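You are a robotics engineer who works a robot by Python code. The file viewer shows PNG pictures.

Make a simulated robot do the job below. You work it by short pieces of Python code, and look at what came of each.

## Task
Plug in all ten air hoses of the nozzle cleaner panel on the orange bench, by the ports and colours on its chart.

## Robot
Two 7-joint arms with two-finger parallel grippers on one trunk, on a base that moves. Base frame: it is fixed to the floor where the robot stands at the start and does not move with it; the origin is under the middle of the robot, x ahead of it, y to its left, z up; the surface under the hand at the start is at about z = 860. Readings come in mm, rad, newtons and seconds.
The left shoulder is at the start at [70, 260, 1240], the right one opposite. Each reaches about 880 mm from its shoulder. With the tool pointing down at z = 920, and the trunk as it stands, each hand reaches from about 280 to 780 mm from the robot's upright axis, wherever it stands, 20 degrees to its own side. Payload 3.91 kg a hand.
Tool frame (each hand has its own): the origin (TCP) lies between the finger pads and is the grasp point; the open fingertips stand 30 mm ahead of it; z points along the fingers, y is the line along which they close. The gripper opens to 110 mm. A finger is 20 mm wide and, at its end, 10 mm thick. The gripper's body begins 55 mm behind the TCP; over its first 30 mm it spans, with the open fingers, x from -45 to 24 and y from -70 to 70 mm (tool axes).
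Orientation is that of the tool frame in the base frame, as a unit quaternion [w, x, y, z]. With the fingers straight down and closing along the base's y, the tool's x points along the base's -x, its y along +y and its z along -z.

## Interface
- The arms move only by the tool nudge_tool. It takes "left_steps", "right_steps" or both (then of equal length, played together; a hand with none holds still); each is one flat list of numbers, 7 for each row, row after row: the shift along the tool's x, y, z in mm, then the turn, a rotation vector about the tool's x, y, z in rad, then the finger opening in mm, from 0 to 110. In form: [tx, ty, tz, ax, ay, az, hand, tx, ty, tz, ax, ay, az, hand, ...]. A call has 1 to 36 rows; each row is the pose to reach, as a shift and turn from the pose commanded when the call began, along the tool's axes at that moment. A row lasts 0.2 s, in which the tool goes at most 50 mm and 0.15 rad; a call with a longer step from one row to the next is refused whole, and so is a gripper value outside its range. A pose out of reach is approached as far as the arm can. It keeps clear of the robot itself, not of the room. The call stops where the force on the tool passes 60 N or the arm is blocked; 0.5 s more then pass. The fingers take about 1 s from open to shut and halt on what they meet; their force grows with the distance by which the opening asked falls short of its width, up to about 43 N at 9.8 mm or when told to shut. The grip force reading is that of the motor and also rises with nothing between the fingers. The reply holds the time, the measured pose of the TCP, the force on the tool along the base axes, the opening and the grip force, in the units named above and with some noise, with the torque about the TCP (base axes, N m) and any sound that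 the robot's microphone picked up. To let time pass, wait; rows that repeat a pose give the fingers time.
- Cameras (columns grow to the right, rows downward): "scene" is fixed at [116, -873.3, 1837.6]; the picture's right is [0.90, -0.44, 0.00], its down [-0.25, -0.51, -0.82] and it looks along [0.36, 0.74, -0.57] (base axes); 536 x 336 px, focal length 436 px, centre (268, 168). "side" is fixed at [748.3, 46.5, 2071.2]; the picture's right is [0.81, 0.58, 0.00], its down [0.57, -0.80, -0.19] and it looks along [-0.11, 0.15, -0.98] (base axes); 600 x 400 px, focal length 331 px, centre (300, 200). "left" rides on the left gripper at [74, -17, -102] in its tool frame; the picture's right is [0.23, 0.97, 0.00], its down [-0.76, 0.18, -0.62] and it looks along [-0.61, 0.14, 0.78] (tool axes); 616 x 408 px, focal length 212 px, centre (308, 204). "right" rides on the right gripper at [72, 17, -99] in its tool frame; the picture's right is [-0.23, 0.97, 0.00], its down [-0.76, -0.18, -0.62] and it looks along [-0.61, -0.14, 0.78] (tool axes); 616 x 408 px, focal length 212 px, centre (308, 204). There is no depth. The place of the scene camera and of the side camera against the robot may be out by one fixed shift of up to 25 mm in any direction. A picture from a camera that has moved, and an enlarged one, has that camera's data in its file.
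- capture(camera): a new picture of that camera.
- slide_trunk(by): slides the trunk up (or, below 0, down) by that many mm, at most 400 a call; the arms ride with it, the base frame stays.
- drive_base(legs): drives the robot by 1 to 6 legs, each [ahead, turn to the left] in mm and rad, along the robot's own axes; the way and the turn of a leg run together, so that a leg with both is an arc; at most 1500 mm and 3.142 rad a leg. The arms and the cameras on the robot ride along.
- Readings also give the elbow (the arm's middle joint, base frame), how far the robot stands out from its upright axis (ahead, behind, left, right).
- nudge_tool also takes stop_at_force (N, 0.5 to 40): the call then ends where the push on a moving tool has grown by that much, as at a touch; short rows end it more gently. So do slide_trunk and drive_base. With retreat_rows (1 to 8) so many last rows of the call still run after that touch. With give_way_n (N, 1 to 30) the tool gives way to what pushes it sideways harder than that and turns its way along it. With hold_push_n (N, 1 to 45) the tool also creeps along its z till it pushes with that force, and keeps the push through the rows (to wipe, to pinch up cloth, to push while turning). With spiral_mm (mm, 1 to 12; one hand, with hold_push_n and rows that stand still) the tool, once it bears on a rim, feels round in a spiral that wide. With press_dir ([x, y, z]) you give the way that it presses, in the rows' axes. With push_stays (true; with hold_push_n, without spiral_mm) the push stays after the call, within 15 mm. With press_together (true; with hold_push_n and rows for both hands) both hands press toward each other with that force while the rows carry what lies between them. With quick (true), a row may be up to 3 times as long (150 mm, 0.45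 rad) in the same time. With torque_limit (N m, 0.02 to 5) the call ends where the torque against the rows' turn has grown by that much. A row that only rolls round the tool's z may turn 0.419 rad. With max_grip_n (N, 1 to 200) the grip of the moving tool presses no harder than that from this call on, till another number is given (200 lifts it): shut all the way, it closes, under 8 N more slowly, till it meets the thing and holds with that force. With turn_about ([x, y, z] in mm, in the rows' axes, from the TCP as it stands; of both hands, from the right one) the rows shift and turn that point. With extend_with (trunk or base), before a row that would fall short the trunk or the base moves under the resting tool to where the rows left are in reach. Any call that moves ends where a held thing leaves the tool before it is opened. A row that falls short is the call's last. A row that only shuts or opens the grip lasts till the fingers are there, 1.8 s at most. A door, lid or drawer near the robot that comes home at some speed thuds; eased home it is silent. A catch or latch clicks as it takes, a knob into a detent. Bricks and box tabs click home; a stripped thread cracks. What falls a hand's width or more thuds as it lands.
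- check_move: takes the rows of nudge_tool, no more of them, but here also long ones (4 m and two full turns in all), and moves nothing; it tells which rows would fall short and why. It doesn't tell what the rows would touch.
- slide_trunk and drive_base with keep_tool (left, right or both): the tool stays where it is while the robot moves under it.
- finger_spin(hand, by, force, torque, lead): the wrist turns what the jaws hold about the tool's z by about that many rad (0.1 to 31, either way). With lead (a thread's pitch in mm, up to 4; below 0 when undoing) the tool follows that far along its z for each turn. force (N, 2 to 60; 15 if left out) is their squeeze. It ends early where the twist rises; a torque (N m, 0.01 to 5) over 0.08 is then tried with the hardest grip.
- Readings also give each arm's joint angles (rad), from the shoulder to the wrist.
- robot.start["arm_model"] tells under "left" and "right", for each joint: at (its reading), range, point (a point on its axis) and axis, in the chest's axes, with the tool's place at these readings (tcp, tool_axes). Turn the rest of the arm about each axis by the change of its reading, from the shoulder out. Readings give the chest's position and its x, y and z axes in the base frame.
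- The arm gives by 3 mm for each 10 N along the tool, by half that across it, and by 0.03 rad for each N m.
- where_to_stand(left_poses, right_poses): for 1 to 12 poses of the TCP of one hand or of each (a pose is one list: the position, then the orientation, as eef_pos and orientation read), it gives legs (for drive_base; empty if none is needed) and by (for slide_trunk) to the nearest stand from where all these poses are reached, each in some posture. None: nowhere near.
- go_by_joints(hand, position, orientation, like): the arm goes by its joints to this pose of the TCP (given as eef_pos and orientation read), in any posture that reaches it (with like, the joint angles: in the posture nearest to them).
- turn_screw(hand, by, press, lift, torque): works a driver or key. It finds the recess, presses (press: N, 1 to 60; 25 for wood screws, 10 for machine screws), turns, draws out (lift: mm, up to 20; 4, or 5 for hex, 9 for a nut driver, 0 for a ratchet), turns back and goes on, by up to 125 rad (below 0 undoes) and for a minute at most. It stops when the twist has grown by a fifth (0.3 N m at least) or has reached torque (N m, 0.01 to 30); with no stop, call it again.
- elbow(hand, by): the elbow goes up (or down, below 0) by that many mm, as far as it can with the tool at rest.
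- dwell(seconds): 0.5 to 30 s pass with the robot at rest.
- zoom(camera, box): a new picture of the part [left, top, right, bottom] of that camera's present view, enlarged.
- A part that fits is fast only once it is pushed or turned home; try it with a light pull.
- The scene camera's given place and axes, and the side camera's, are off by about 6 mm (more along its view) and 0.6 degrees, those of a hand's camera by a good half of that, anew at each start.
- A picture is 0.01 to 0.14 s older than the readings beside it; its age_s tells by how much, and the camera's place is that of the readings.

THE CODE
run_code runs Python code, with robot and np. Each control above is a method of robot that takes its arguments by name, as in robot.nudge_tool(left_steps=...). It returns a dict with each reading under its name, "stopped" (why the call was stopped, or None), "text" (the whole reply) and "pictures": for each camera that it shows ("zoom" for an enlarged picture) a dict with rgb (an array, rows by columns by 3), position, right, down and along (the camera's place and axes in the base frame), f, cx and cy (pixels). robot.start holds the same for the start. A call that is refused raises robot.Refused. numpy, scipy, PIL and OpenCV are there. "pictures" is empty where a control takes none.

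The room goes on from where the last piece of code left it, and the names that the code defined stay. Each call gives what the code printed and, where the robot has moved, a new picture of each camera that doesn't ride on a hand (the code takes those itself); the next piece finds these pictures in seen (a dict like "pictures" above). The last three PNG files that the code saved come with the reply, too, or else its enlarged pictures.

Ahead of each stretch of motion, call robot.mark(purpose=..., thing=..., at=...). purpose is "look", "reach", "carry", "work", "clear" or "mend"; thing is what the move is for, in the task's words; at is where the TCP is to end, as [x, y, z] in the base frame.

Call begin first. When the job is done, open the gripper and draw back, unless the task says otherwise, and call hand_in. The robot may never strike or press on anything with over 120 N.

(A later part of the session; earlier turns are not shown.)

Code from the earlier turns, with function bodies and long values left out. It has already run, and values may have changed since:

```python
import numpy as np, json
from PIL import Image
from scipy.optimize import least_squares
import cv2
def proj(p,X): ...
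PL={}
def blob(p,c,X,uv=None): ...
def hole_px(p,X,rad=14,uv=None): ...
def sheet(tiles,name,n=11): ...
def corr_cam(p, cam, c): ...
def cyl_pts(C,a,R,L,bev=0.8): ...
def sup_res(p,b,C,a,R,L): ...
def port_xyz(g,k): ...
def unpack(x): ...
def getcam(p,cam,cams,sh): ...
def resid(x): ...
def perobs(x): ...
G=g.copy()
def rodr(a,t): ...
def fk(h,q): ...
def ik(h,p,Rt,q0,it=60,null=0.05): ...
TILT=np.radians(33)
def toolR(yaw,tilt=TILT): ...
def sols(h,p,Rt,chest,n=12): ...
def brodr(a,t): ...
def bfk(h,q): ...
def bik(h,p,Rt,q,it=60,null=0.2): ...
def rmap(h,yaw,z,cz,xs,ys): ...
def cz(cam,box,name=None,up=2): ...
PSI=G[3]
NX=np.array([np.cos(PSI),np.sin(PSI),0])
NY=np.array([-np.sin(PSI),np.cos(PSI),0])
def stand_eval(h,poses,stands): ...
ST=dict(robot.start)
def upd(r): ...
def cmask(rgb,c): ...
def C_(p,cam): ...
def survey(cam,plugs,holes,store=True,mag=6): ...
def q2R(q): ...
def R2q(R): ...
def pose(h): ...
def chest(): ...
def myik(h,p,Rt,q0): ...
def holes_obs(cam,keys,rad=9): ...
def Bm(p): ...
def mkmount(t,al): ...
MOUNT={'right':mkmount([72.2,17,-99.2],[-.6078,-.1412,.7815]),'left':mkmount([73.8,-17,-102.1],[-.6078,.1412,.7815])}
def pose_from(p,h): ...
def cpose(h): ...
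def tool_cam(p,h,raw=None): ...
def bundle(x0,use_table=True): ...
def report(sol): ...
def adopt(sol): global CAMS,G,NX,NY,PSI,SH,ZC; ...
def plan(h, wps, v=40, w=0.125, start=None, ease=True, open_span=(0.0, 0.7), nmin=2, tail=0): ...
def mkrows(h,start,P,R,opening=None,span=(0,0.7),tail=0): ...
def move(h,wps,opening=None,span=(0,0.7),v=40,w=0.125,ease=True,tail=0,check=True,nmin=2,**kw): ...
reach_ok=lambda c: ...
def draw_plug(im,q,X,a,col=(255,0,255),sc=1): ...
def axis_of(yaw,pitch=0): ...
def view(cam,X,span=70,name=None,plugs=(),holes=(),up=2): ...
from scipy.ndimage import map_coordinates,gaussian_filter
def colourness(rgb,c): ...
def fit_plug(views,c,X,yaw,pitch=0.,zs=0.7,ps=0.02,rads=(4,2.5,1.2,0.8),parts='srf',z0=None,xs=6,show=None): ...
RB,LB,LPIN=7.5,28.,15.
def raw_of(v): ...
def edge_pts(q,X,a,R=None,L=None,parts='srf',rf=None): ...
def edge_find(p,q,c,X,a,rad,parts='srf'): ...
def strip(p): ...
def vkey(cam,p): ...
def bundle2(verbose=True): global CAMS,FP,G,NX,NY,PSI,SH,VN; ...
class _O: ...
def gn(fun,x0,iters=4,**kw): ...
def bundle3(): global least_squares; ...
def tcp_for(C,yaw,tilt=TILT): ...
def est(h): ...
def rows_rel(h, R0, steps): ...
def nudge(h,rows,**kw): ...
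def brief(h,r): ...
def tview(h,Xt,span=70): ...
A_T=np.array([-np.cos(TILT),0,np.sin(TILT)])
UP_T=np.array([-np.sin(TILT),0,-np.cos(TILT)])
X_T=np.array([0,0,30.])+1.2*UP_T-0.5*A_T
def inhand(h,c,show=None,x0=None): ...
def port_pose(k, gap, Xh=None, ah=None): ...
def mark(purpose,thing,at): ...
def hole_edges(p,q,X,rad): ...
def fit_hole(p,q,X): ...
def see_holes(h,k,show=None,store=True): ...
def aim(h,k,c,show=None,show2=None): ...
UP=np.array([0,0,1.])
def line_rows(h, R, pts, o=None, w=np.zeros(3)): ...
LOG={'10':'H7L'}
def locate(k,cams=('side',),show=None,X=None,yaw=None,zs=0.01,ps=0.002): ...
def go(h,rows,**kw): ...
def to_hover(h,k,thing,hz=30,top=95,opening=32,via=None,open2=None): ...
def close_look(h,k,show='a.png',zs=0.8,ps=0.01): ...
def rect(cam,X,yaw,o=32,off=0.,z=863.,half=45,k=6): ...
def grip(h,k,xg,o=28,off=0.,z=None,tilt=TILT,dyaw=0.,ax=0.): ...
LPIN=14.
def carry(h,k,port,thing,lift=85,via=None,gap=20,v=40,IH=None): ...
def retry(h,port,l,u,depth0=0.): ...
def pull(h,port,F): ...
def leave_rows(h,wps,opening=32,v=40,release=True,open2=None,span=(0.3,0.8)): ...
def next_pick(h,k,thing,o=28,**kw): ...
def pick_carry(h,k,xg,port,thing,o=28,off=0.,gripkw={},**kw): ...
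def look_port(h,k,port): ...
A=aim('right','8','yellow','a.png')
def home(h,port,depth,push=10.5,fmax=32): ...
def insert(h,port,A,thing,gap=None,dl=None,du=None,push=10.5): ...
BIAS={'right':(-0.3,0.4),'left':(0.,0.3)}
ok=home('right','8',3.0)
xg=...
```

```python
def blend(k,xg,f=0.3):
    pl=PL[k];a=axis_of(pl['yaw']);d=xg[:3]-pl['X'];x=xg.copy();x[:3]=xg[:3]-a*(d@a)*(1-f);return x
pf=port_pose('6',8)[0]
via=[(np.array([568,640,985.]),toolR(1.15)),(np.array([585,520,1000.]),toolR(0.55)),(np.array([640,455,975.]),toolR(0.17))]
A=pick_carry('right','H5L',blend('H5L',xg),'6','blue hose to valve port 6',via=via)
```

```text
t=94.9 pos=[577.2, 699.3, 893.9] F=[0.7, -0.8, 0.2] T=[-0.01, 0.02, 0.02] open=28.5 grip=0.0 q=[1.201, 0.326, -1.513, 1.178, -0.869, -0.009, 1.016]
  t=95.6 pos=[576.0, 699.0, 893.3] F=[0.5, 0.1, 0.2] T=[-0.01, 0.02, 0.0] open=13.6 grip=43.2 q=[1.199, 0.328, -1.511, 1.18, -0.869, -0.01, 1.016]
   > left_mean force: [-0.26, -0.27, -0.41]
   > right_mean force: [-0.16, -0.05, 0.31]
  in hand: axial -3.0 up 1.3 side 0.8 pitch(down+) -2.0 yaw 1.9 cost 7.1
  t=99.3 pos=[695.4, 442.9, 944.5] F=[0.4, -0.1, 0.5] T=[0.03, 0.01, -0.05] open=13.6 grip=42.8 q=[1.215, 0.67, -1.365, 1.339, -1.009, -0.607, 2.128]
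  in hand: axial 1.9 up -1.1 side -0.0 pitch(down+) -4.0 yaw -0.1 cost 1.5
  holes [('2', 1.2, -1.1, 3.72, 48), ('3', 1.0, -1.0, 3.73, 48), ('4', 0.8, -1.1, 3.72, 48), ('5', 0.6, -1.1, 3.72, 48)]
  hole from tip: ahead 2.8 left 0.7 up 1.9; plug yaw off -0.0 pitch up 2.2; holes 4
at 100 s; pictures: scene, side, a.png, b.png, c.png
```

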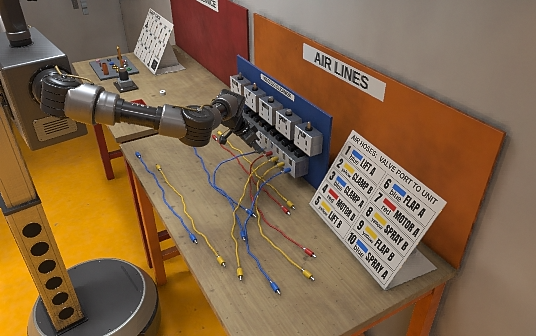

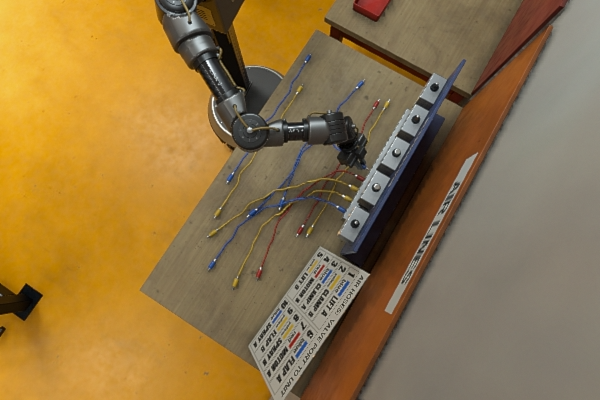

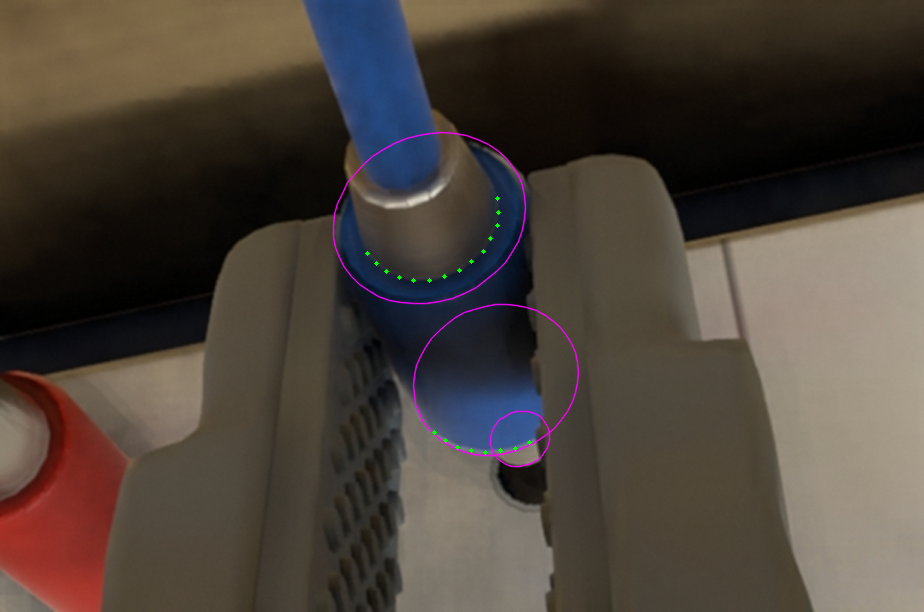

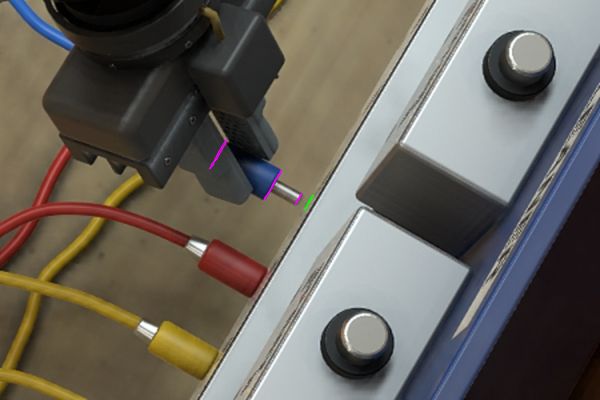

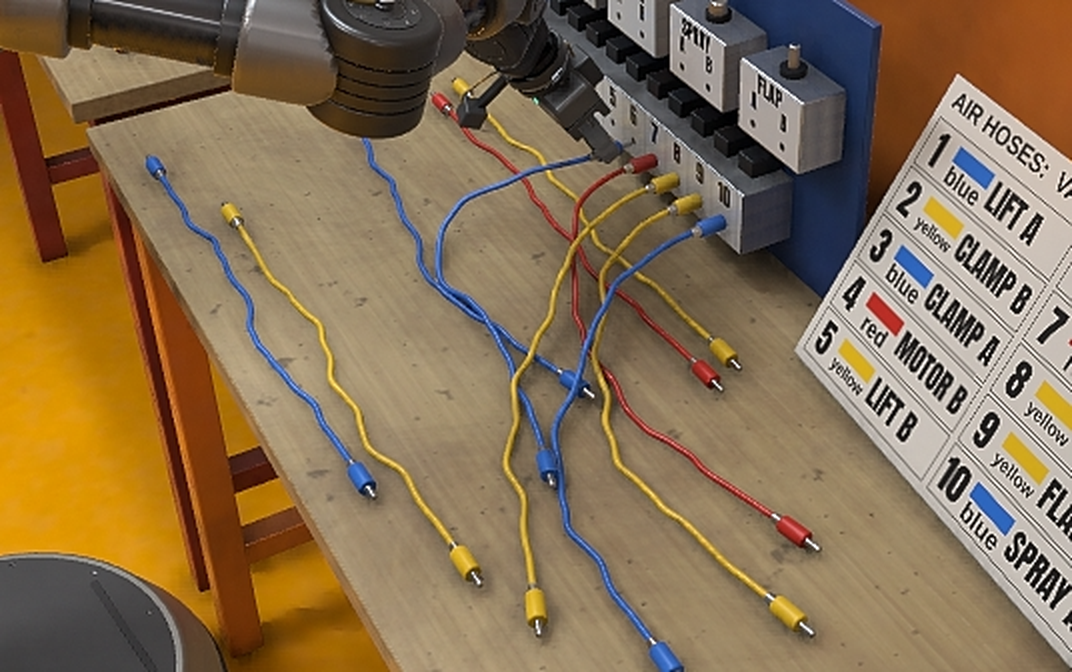

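```python
import inspect
def inhand(h,c,show=None,x0=None):
    p,q=tview(h,X_T,50);side=np.sign(q['position'][1]);pr=np.array([AX0[h],-0.5,0,0,0])
    def geo(y): return X_T+A_T*y[0]+UP_T*y[1]+[0,y[2],0],axis_of(np.pi+y[4],TILT+y[3])
    def sel(X,a):
        uv,nn,K=edge_pts(q,X,a,parts='bf');lim=[proj(q,X+a*LB/2+np.array([0,side*s,0]))[0] for s in(3.5,-7)]
        return np.array([k=='b' or min(lim)<u[0]<max(lim) for k,u in zip(K,uv)])
    best=None
    for st,rads in([(pr,(3.5,2,1,.7)),(pr,(1.5,1,.7)),(pr+[0,2,0,0,0],(2,1,.7)),(pr+[0,-2,0,0,0],(2,1,.7))] if x0 is None else [(np.array(x0),(3.5,2,1,.7))]):
        y=st.astype(float)
        for rad in rads:
            X,a=geo(y);m,g_,s=edge_find(p,q,c,X,a,rad,'bf');k=sel(X,a)
            def res(y):
                uv,nn,K=edge_pts(q,*geo(y),parts='bf');r=(((uv-m)*nn).sum(1)/s/0.15)[k]
                return np.r_[np.sign(r)*np.sqrt(np.log1p(r*r)),(y-pr)/[1.5,3,0.3,0.15,0.02]]
            o=least_squares(res,y,x_scale=[1,1,1,.05,.05]);y=o.x
        gq=np.median(g_[k][:14])
        if best is None or o.cost<best[0]: best=(o.cost,y,m[k],s)
    cost,y,m,s=best;X,a=geo(y)
    if show:
        im=cv2.resize(p['rgb'],None,fx=1.5,fy=1.5,interpolation=cv2.INTER_CUBIC);draw_plug(im,q,X,a,sc=1.5)
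        for u in m: cv2.circle(im,tuple(np.round(u*1.5).astype(int)),2,(0,255,0),-1)
        Image.fromarray(im).save(show)
    print(f'  in hand: axial {y[0]:.1f} up {y[1]:.1f} side {y[2]:.1f} pitch(down+) {np.degrees(y[3]):.1f} yaw {np.degrees(y[4]):.1f} cost {cost:.1f}')
    return X,a,y
AX0={'right':1.5,'left':1.0}
A=aim('right','6','blue')
ok=insert('right','6',A,'push the blue plug into valve port 6');LOG['6']='H5L'
if ok:
    x,e=locate('H1L',('side',));PL['H1L']['X'],PL['H1L']['yaw']=x[:3],x[3]
    x,e=locate('H2L',('side',));PL['H2L']['X'],PL['H2L']['yaw']=x[:3],x[3]
    for k in('H1L','H2L'): print(k,(port_xyz(G,'1')-PL[k]['X'])@NX,myik('right',*tcp_for(PL[k]['X'],PL[k]['yaw']),ST['right_joint angles']))
    cz('side',[330,70,430,170],'a.png')
```

```text
in hand: axial 2.0 up -1.1 side -0.0 pitch(down+) -3.9 yaw -0.2 cost 1.4
  holes [('2', 1.2, -1.1, 3.73, 48), ('3', 1.0, -1.0, 3.72, 48), ('4', 0.8, -1.1, 3.71, 48), ('5', 0.6, -1.1, 3.72, 48)]
  hole from tip: ahead 2.7 left 0.7 up 1.9; plug yaw off 0.0 pitch up 2.2; holes 4
  t=101.4 pos=[704.1, 444.8, 948.1] F=[-3.5, -0.6, 0.6] T=[-0.02, 0.1, -0.04] open=13.6 grip=43.5 q=[1.26, 0.634, -1.395, 1.251, -1.045, -0.539, 2.126]
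  depth 5.2 F -3.5 side -0.3
  t=103.2 pos=[714.5, 445.8, 948.5] F=[-20.7, -2.2, 2.7] T=[0.0, 0.33, -0.03] open=13.6 grip=43.9 q=[1.271, 0.599, -1.395, 1.161, -1.038, -0.503, 2.073]
   > heard: snap
  pressed 9.9 F -20.8 snap True
  t=104.6 pos=[714.1, 445.0, 948.3] F=[6.9, -0.3, -0.3] T=[0.01, -0.18, -0.06] open=13.6 grip=42.9 q=[1.258, 0.625, -1.386, 1.225, -1.028, -0.539, 2.101]
  pulled F 6.9 came 0.4
  H1L at [650.57 720.74 867.5 ] yaw [94.03  0.01] moved 1.1 e 0.26
  H2L at [616.9 700.7 867.5] yaw [94.7   0.01] moved 0.6 e 0.19
H1L 71.85931443738012 (array([ 1.36,  0.05, -2.07,  0.57, -0.59,  0.66,  1.02]), np.float64(3.015625719427981e-13), np.float64(0.45536738240038405), array([ 438.53,  470.27, 1208.44]))
H2L 106.91026978828097 (array([ 1.33,  0.23, -1.82,  0.89, -0.75,  0.38,  0.9 ]), np.float64(1.7942238507287714e-13), np.float64(0.6315627382885803), array([ 447.22,  406.82, 1207.11]))
at 105 s; pictures: scene, side, a.png
```

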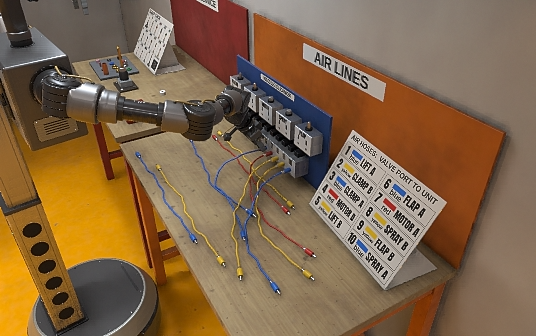

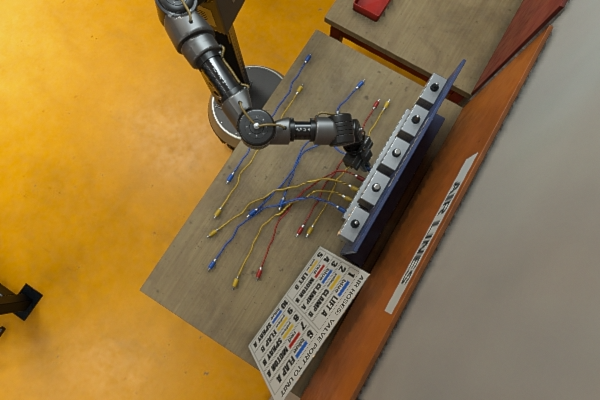

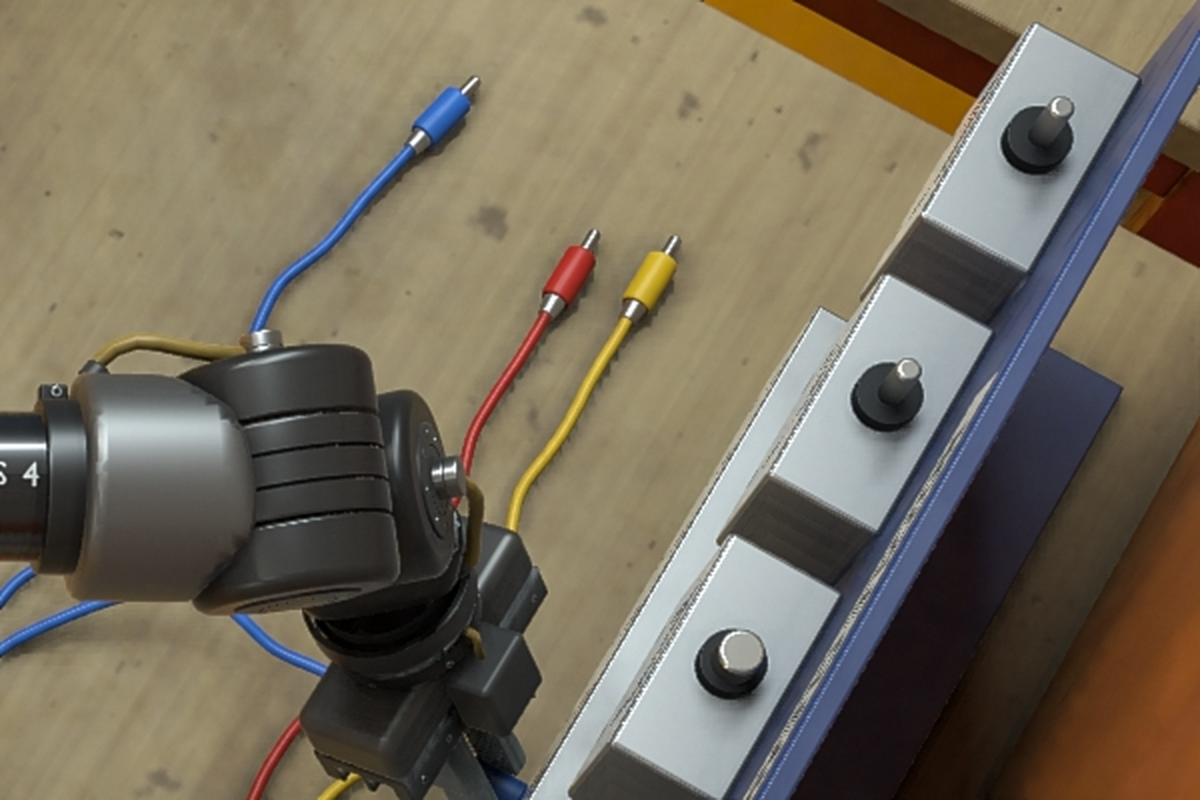

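```python
xg=next_pick('right','H1L','left plug of the yellow hose for port 5',o=26)
cz('side',[330,70,430,170],'c.png');
```

```text
t=109.4 pos=[650.0, 705.1, 921.7] F=[-0.5, -0.9, 0.8] T=[0.01, 0.0, 0.0] open=32.7 grip=0.1 q=[1.36, 0.021, -1.796, 0.431, -0.925, 0.585, 0.714]
  H1L close: along -1.5 across -0.4 up 2.3 yaw 0.1 pitch -0.5 e 0.52
at 109 s; pictures: scene, side, a.png, b.png, c.png
```

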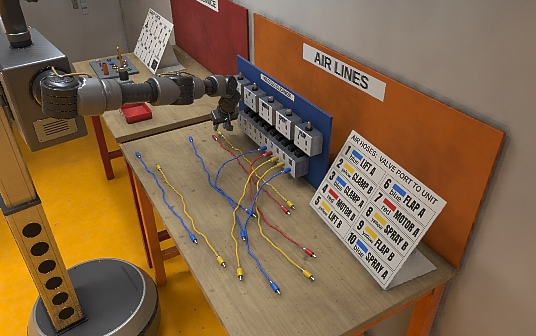

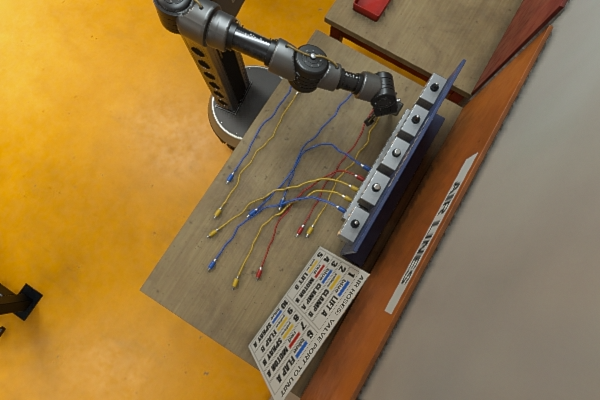

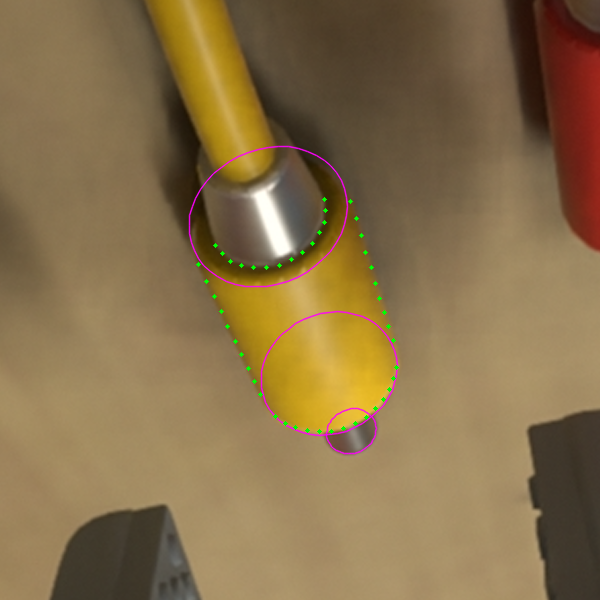

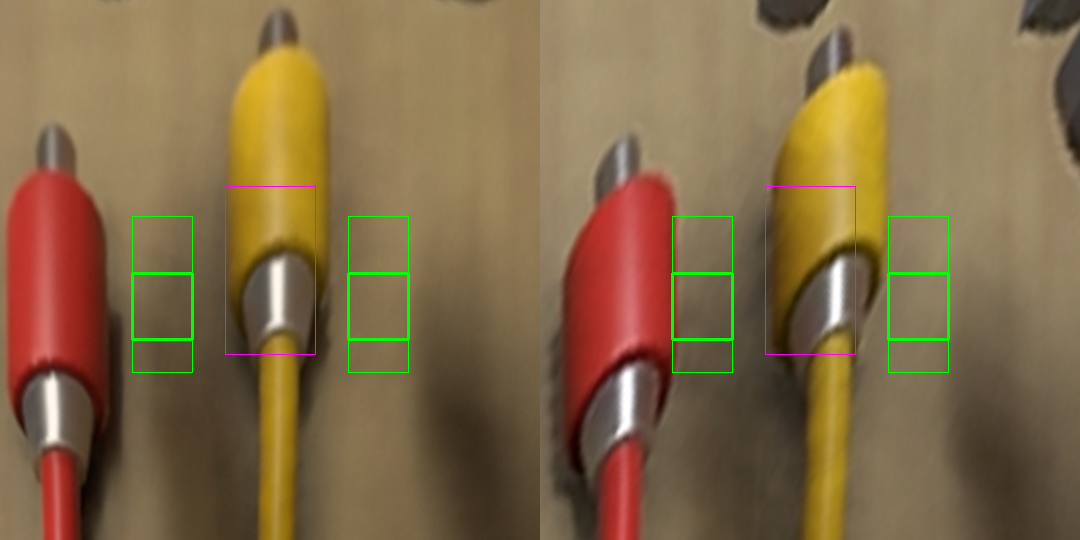

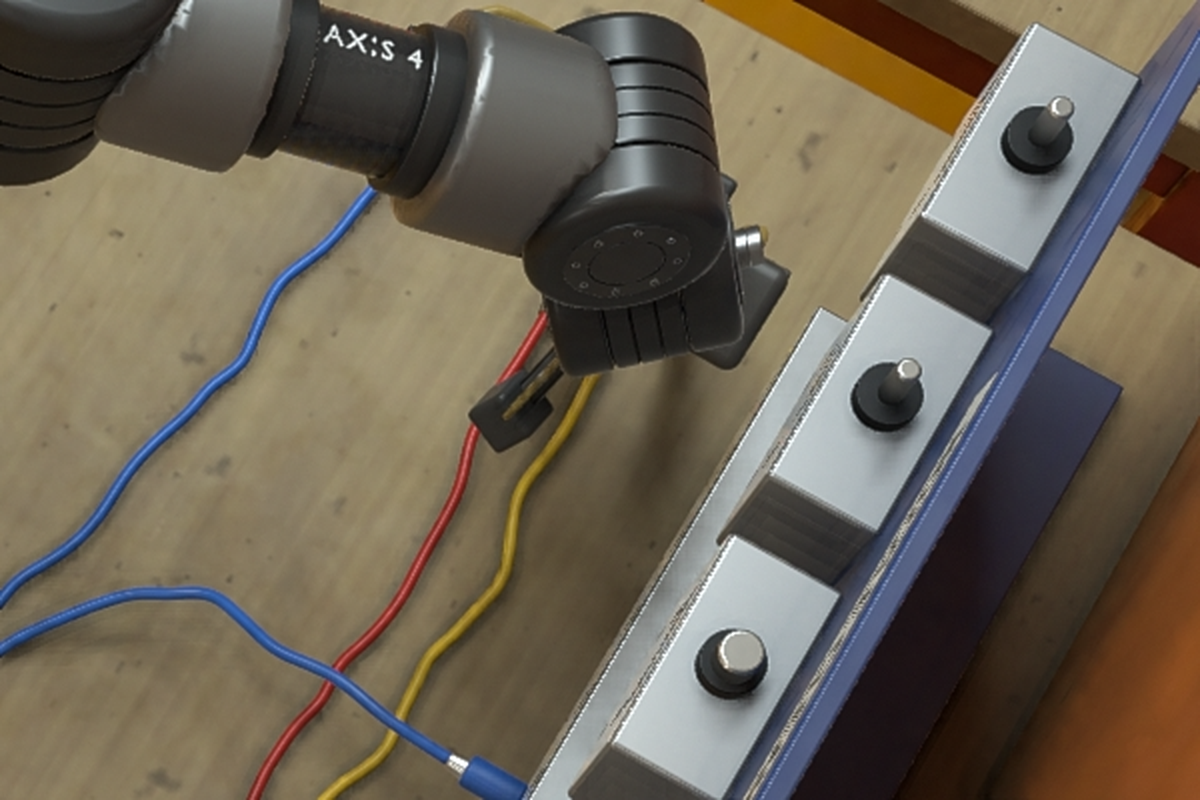

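```python
print(robot.check_move(right_steps=rows_rel('right',est('right')[1],[([0,0,-32],[0,0,0],26)]))['text'])
via=[(np.array([622,660,965.]),toolR(1.25)),(np.array([598,565,975.]),toolR(0.62)),(np.array([640,502,965.]),toolR(0.17))]
A=pick_carry('right','H1L',blend('H1L',xg),'5','yellow hose to valve port 5',o=26,via=via)
```

```text
every row is in reach
  t=111.3 pos=[652.0, 705.0, 890.1] F=[0.5, 0.0, 0.1] T=[-0.01, 0.0, -0.03] open=25.5 grip=0.0 q=[1.309, -0.037, -1.941, 0.318, -0.791, 0.7, 0.782]
  t=112.1 pos=[652.2, 705.2, 890.1] F=[0.4, 0.1, 0.3] T=[0.02, 0.0, 0.01] open=13.5 grip=42.9 q=[1.309, -0.038, -1.946, 0.316, -0.787, 0.705, 0.787]
   > left_mean force: [-0.33, -0.12, -0.01]
   > right_mean force: [0.17, -0.19, 0.34]
  in hand: axial 1.1 up 0.4 side -0.1 pitch(down+) -0.6 yaw 0.1 cost 0.6
  t=116.1 pos=[686.7, 486.1, 946.7] F=[-1.0, 1.1, -0.5] T=[0.01, 0.02, -0.01] open=13.5 grip=43.4 q=[1.14, 0.586, -1.21, 1.353, -1.094, -0.749, 2.136]
  in hand: axial 1.2 up -0.0 side -0.1 pitch(down+) -0.4 yaw -0.1 cost 0.7
  holes [('1', -0.2, 1.0, 3.68, 48), ('2', 0.0, 1.1, 3.68, 48), ('3', 0.3, 1.2, 3.69, 48), ('4', 0.6, 1.3, 3.67, 48)]
  hole from tip: ahead 8.6 left 1.6 up -0.7; plug yaw off 0.1 pitch up -0.2; holes 4
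at 116 s; pictures: scene, side, a.png, b.png, c.png
```

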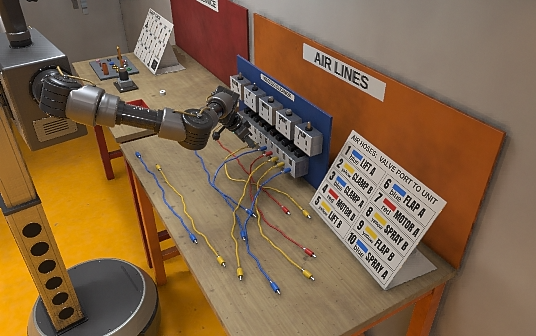

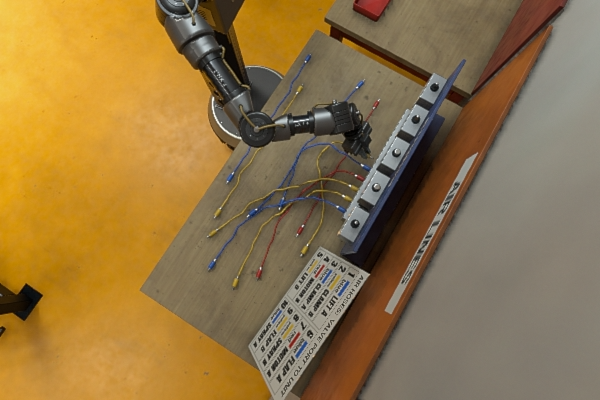

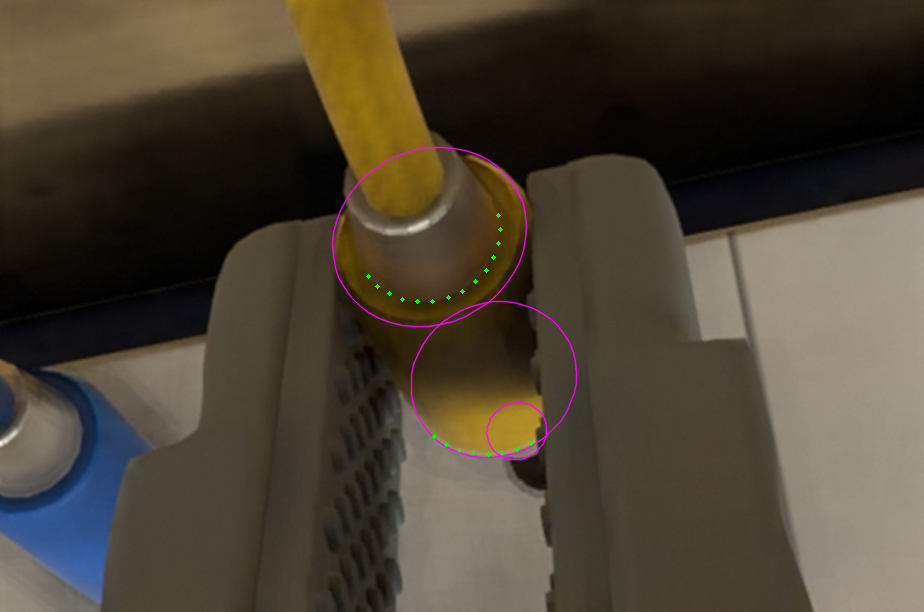

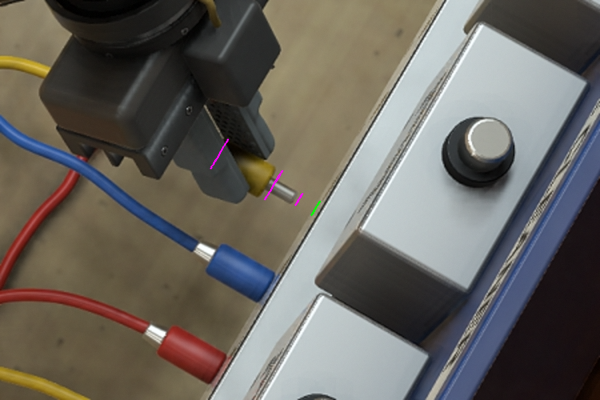

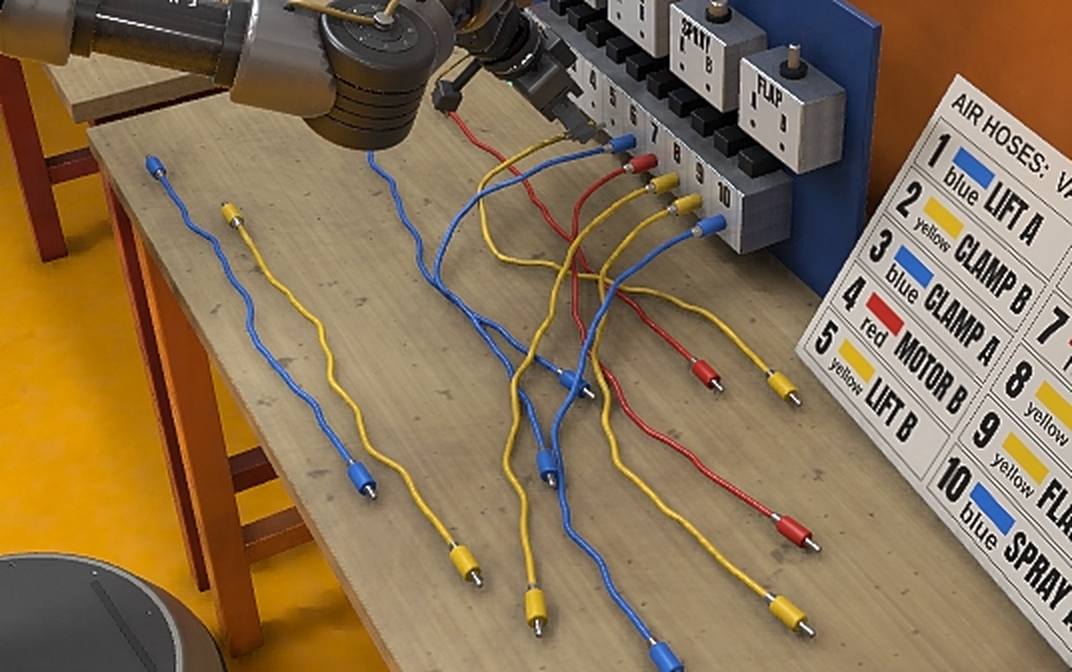

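```python
def front_edge(X,c,rad=5):
    # X: expected middle of the plug's front face; returns its shift along the port axis, seen from above
    p,q=view('side',X,60);E=gaussian_filter(colourness(p['rgb'],c)/(p['rgb'].max(2)+25.),0.8);ss=np.arange(-rad-2,rad+2,0.05)
    prof=0
    for l in(-6,-5.2,-4.4,4.4,5.2,6):
        uv=proj(q,X+np.outer(ss,NX)+NY*l+UP*np.sqrt(RB**2-l*l));prof=prof+map_coordinates(E,[uv[:,1]-.5,uv[:,0]-.5],order=1)
    g=-np.gradient(gaussian_filter(prof,4));j=g.argmax();return ss[j],g[j]*100
COL={'1':'blue','2':'yellow','3':'blue','4':'red','5':'yellow','6':'blue','7':'red','8':'yellow','9':'yellow','10':'blue'}
for k in('10','9','8','7','6'):
    X=port_xyz(G,k)-NX*LB/2;x,e=fit_plug([view('side',X,60)],COL[k],X,PSI,zs=0.01,ps=0.002,rads=(3,2,1.5),parts='sr');print(k,(x[:3]-X)@NX,(x[:3]-X)@NY,e)
Xf=A['tip']-A['a']*LPIN;s,g_=front_edge(Xf,'yellow');print('gap from above',(port_xyz(G,'5')-Xf)@NX-s-LPIN,g_)
print(A['t'],pose('right')[0])
```

```text
10 -0.18169149779872149 -1.041106695247935 0.13113836864901673
9 -0.38950944408384947 -0.8203779631257386 0.12497092004212441
8 -0.21673795771705615 -0.6918643367317093 0.13949225435339932
7 -0.1535028528837407 -0.46915238665204095 0.11826974426287816
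6 -0.061457173006429 -0.06220308999391954 0.11414009348436349
gap from above 9.977987305828574 8.428005327136123
[687.39 486.47 947.72] [686.7 486.1 946.7]
at 116 s; pictures: 870_zoom.png, 872_zoom.png, 874_zoom.png
```

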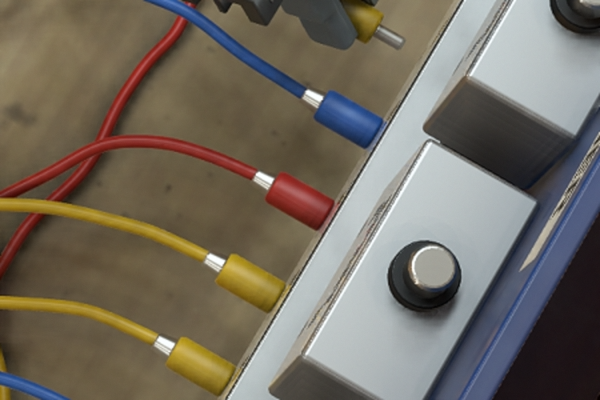

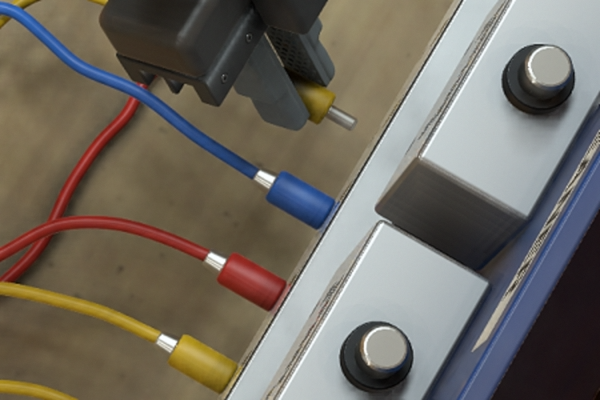

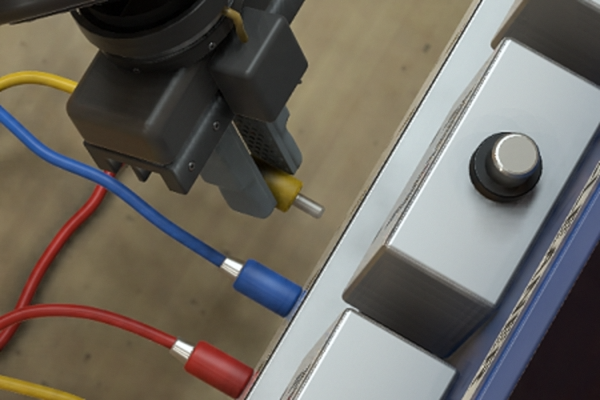

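```python
def aim(h,k,c,show=None,show2=None):
    Xh,ah,yh=inhand(h,c,show);Xp,t,R,n=see_holes(h,k,show2)
    tip=t+R@(Xh+ah*(LB/2+LPIN));a=R@ah;d=Xp-tip
    Xf=tip-a*LPIN;s,g_=front_edge(Xf,c);gs=(port_xyz(G,k)-Xf)@NX-s-LPIN-0.15;g0=d@NX
    if g_>2.5 and abs(gs-g0)<4:
        v=Xp-(t+R@MOUNT[h][0]);d=d+v/(v@NX)*0.85*(gs-g0)
    print(f'  gap hand {g0:.1f} top {gs:.1f} ({g_:.1f}) -> ahead {d@NX:.1f} left {d@NY:.1f} up {d[2]:.1f}; plug yaw off {np.degrees(np.arcsin(a@NY)):.1f} pitch up {np.degrees(np.arcsin(a[2])):.1f}; holes {n}')
    return dict(d=d,a=a,R=R,t=t,tip=tip,Xh=Xh,ah=ah,n=n,yh=yh)
A=aim('right','5','yellow')
ok=insert('right','5',A,'push the yellow plug into valve port 5');LOG['5']='H1L'
if ok:
    x,e=locate('H2L',('side',));PL['H2L']['X'],PL['H2L']['yaw']=x[:3],x[3]
    xg=next_pick('right','H2L','left plug of the red hose for port 4')
```

```text
in hand: axial 1.2 up 0.0 side -0.1 pitch(down+) -0.4 yaw -0.1 cost 0.8
  holes [('1', -0.2, 1.0, 3.69, 48), ('2', 0.0, 1.1, 3.68, 48), ('3', 0.3, 1.2, 3.69, 48), ('4', 0.6, 1.3, 3.68, 48)]
  gap hand 8.7 top 9.8 (8.5) -> ahead 9.6 left 1.5 up -1.1; plug yaw off 0.1 pitch up -0.2; holes 4
  t=117.8 pos=[701.3, 487.3, 945.3] F=[-4.5, 0.0, 0.0] T=[0.01, 0.05, 0.0] open=13.5 grip=42.9 q=[1.154, 0.559, -1.213, 1.271, -1.059, -0.721, 2.073]
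  depth 4.5 F -4.5 side 0.3
  t=119.6 pos=[710.1, 488.7, 946.6] F=[-24.0, -1.8, 1.8] T=[-0.04, 0.37, -0.08] open=13.5 grip=43.1 q=[1.169, 0.527, -1.215, 1.183, -1.045, -0.689, 2.021]
   > heard: snap
  pressed 8.9 F -24.1 snap True
  t=120.8 pos=[710.4, 489.3, 945.6] F=[8.7, 0.1, -0.9] T=[0.0, -0.16, -0.01] open=13.5 grip=43.2 q=[1.166, 0.553, -1.232, 1.251, -1.033, -0.714, 2.063]
  pulled F 8.7 came -0.3
  H2L at [616.96 700.74 867.5 ] yaw [94.94  0.01] moved 0.1 e 0.18
  t=125.4 pos=[619.5, 684.3, 920.1] F=[0.5, 0.0, -0.3] T=[0.03, 0.0, -0.01] open=32.6 grip=0.0 q=[1.26, 0.223, -1.41, 0.808, -1.08, 0.183, 0.644]
  H2L close: along -2.0 across 1.0 up 1.1 yaw -0.4 pitch -0.3 e 0.32
at 125 s; pictures: scene, side, a.png, b.png
```

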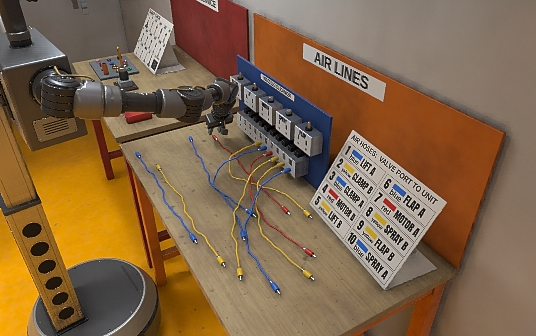

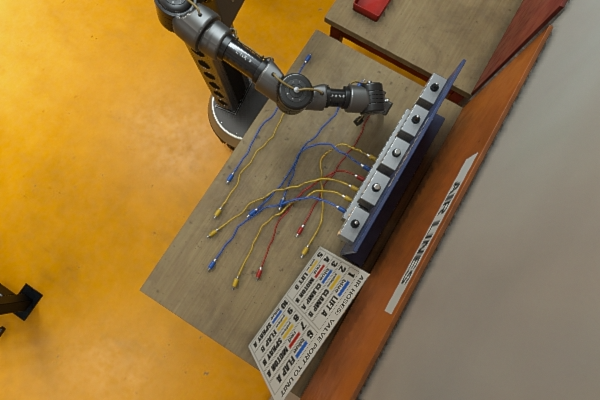

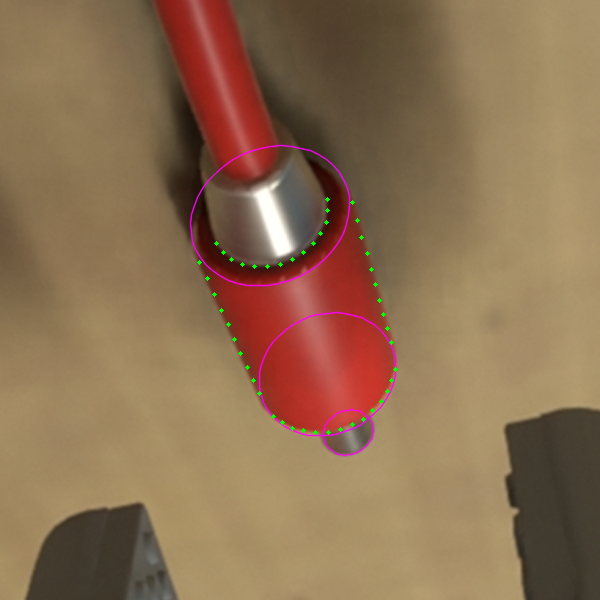

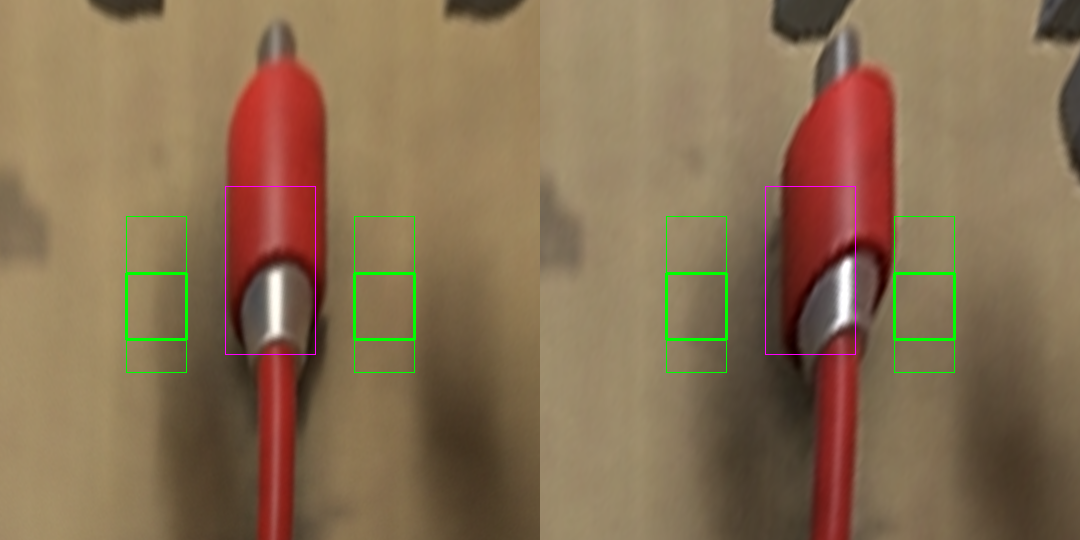

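```python
via=[(np.array([608,645,955.]),toolR(1.25)),(np.array([605,575,968.]),toolR(0.65)),(np.array([645,540,960.]),toolR(0.18))]
A=pick_carry('right','H2L',blend('H2L',xg),'4','red hose to valve port 4',via=via)
```

```text
t=127.3 pos=[619.0, 684.7, 891.4] F=[-0.4, -0.5, 0.2] T=[-0.01, 0.01, 0.01] open=28.5 grip=0.0 q=[1.22, 0.195, -1.433, 0.73, -1.026, 0.206, 0.599]
  t=128.1 pos=[618.2, 685.9, 892.4] F=[0.9, -0.9, -0.5] T=[0.03, 0.0, -0.01] open=13.5 grip=43.0 q=[1.222, 0.195, -1.431, 0.73, -1.028, 0.206, 0.6]
   > left_mean force: [0.17, -0.06, 0.17]
   > right_mean force: [0.13, 0.01, 0.43]
  in hand: axial 0.6 up -1.6 side -0.2 pitch(down+) -0.5 yaw -0.3 cost 1.2
  t=132.0 pos=[685.2, 531.6, 946.6] F=[-0.3, 0.2, -0.1] T=[-0.01, -0.03, 0.01] open=13.5 grip=43.1 q=[1.136, 0.485, -1.173, 1.306, -1.129, -0.808, 2.155]
  in hand: axial 0.4 up -1.6 side -0.2 pitch(down+) -0.4 yaw -0.5 cost 1.3
  holes [('1', -0.1, 1.0, 3.7, 48), ('2', -0.0, 0.9, 3.7, 48), ('3', 0.0, 0.8, 3.7, 48)]
  gap hand 8.1 top 9.5 (8.1) -> ahead 9.3 left -0.3 up -0.1; plug yaw off 0.6 pitch up 0.0; holes 3
at 132 s; pictures: scene, side, a.png, b.png, c.png
```

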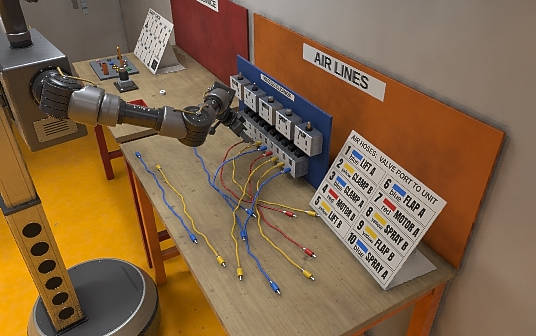

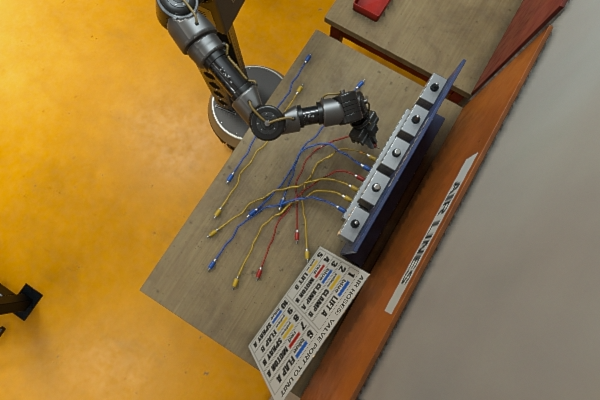

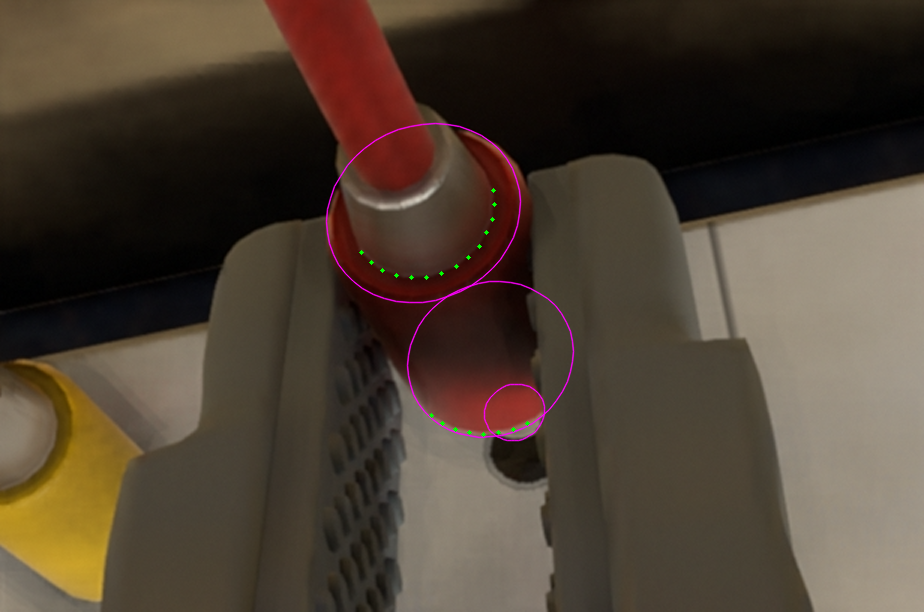

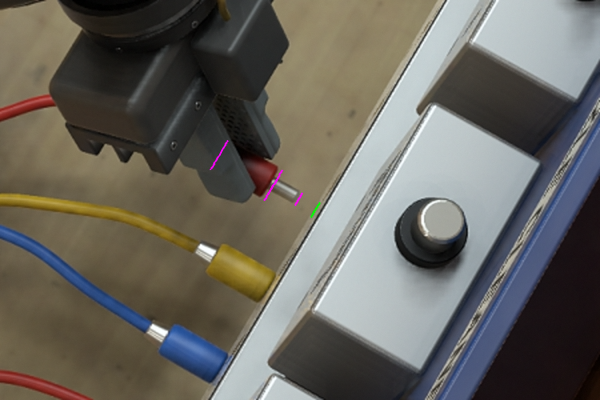

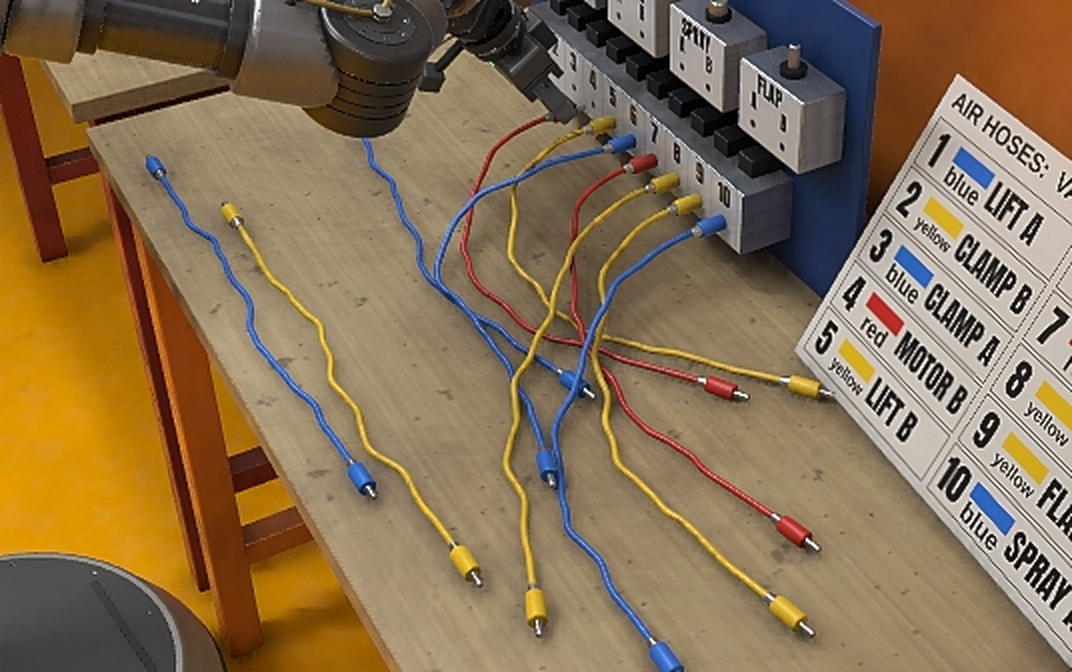

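```python
ok=insert('right','4',A,'push the red plug into valve port 4');LOG['4']='H2L'
if ok:
    x,e=locate('H6L',('side',),show='c.png')
    if e<0.5: PL['H6L']['X'],PL['H6L']['yaw']=x[:3],x[3]
    xg=next_pick('right','H6L','left plug of the blue hose for port 3')
```

```text
t=133.8 pos=[698.6, 531.0, 947.1] F=[-3.7, 0.4, 1.4] T=[0.0, 0.06, 0.02] open=13.5 grip=43.3 q=[1.15, 0.466, -1.176, 1.234, -1.091, -0.782, 2.094]
  depth 4.2 F -3.7 side 0.7
  t=135.8 pos=[709.1, 532.8, 948.1] F=[-22.0, -2.1, 0.9] T=[0.0, 0.37, -0.02] open=13.5 grip=42.9 q=[1.168, 0.438, -1.178, 1.145, -1.073, -0.747, 2.04]
   > heard: snap
  pressed 10.9 F -22.1 snap True
  t=137.1 pos=[707.9, 532.6, 946.0] F=[8.9, 1.0, 0.3] T=[0.0, -0.25, 0.0] open=13.5 grip=43.2 q=[1.152, 0.461, -1.171, 1.21, -1.065, -0.782, 2.068]
  pulled F 8.9 came -1.5
  H6L at [518.65 735.14 867.5 ] yaw [83.14  0.01] moved 3.6 e 0.23
  t=141.2 pos=[515.2, 718.6, 923.8] F=[0.3, -0.4, 0.4] T=[0.02, -0.01, -0.02] open=32.5 grip=0.0 q=[1.18, 0.368, -1.452, 1.491, -0.932, -0.211, 1.246]
  H6L close: along -3.5 across 0.0 up 1.7 yaw -0.1 pitch -0.4 e 0.44
at 141 s; pictures: scene, side, c.png, a.png, b.png
```

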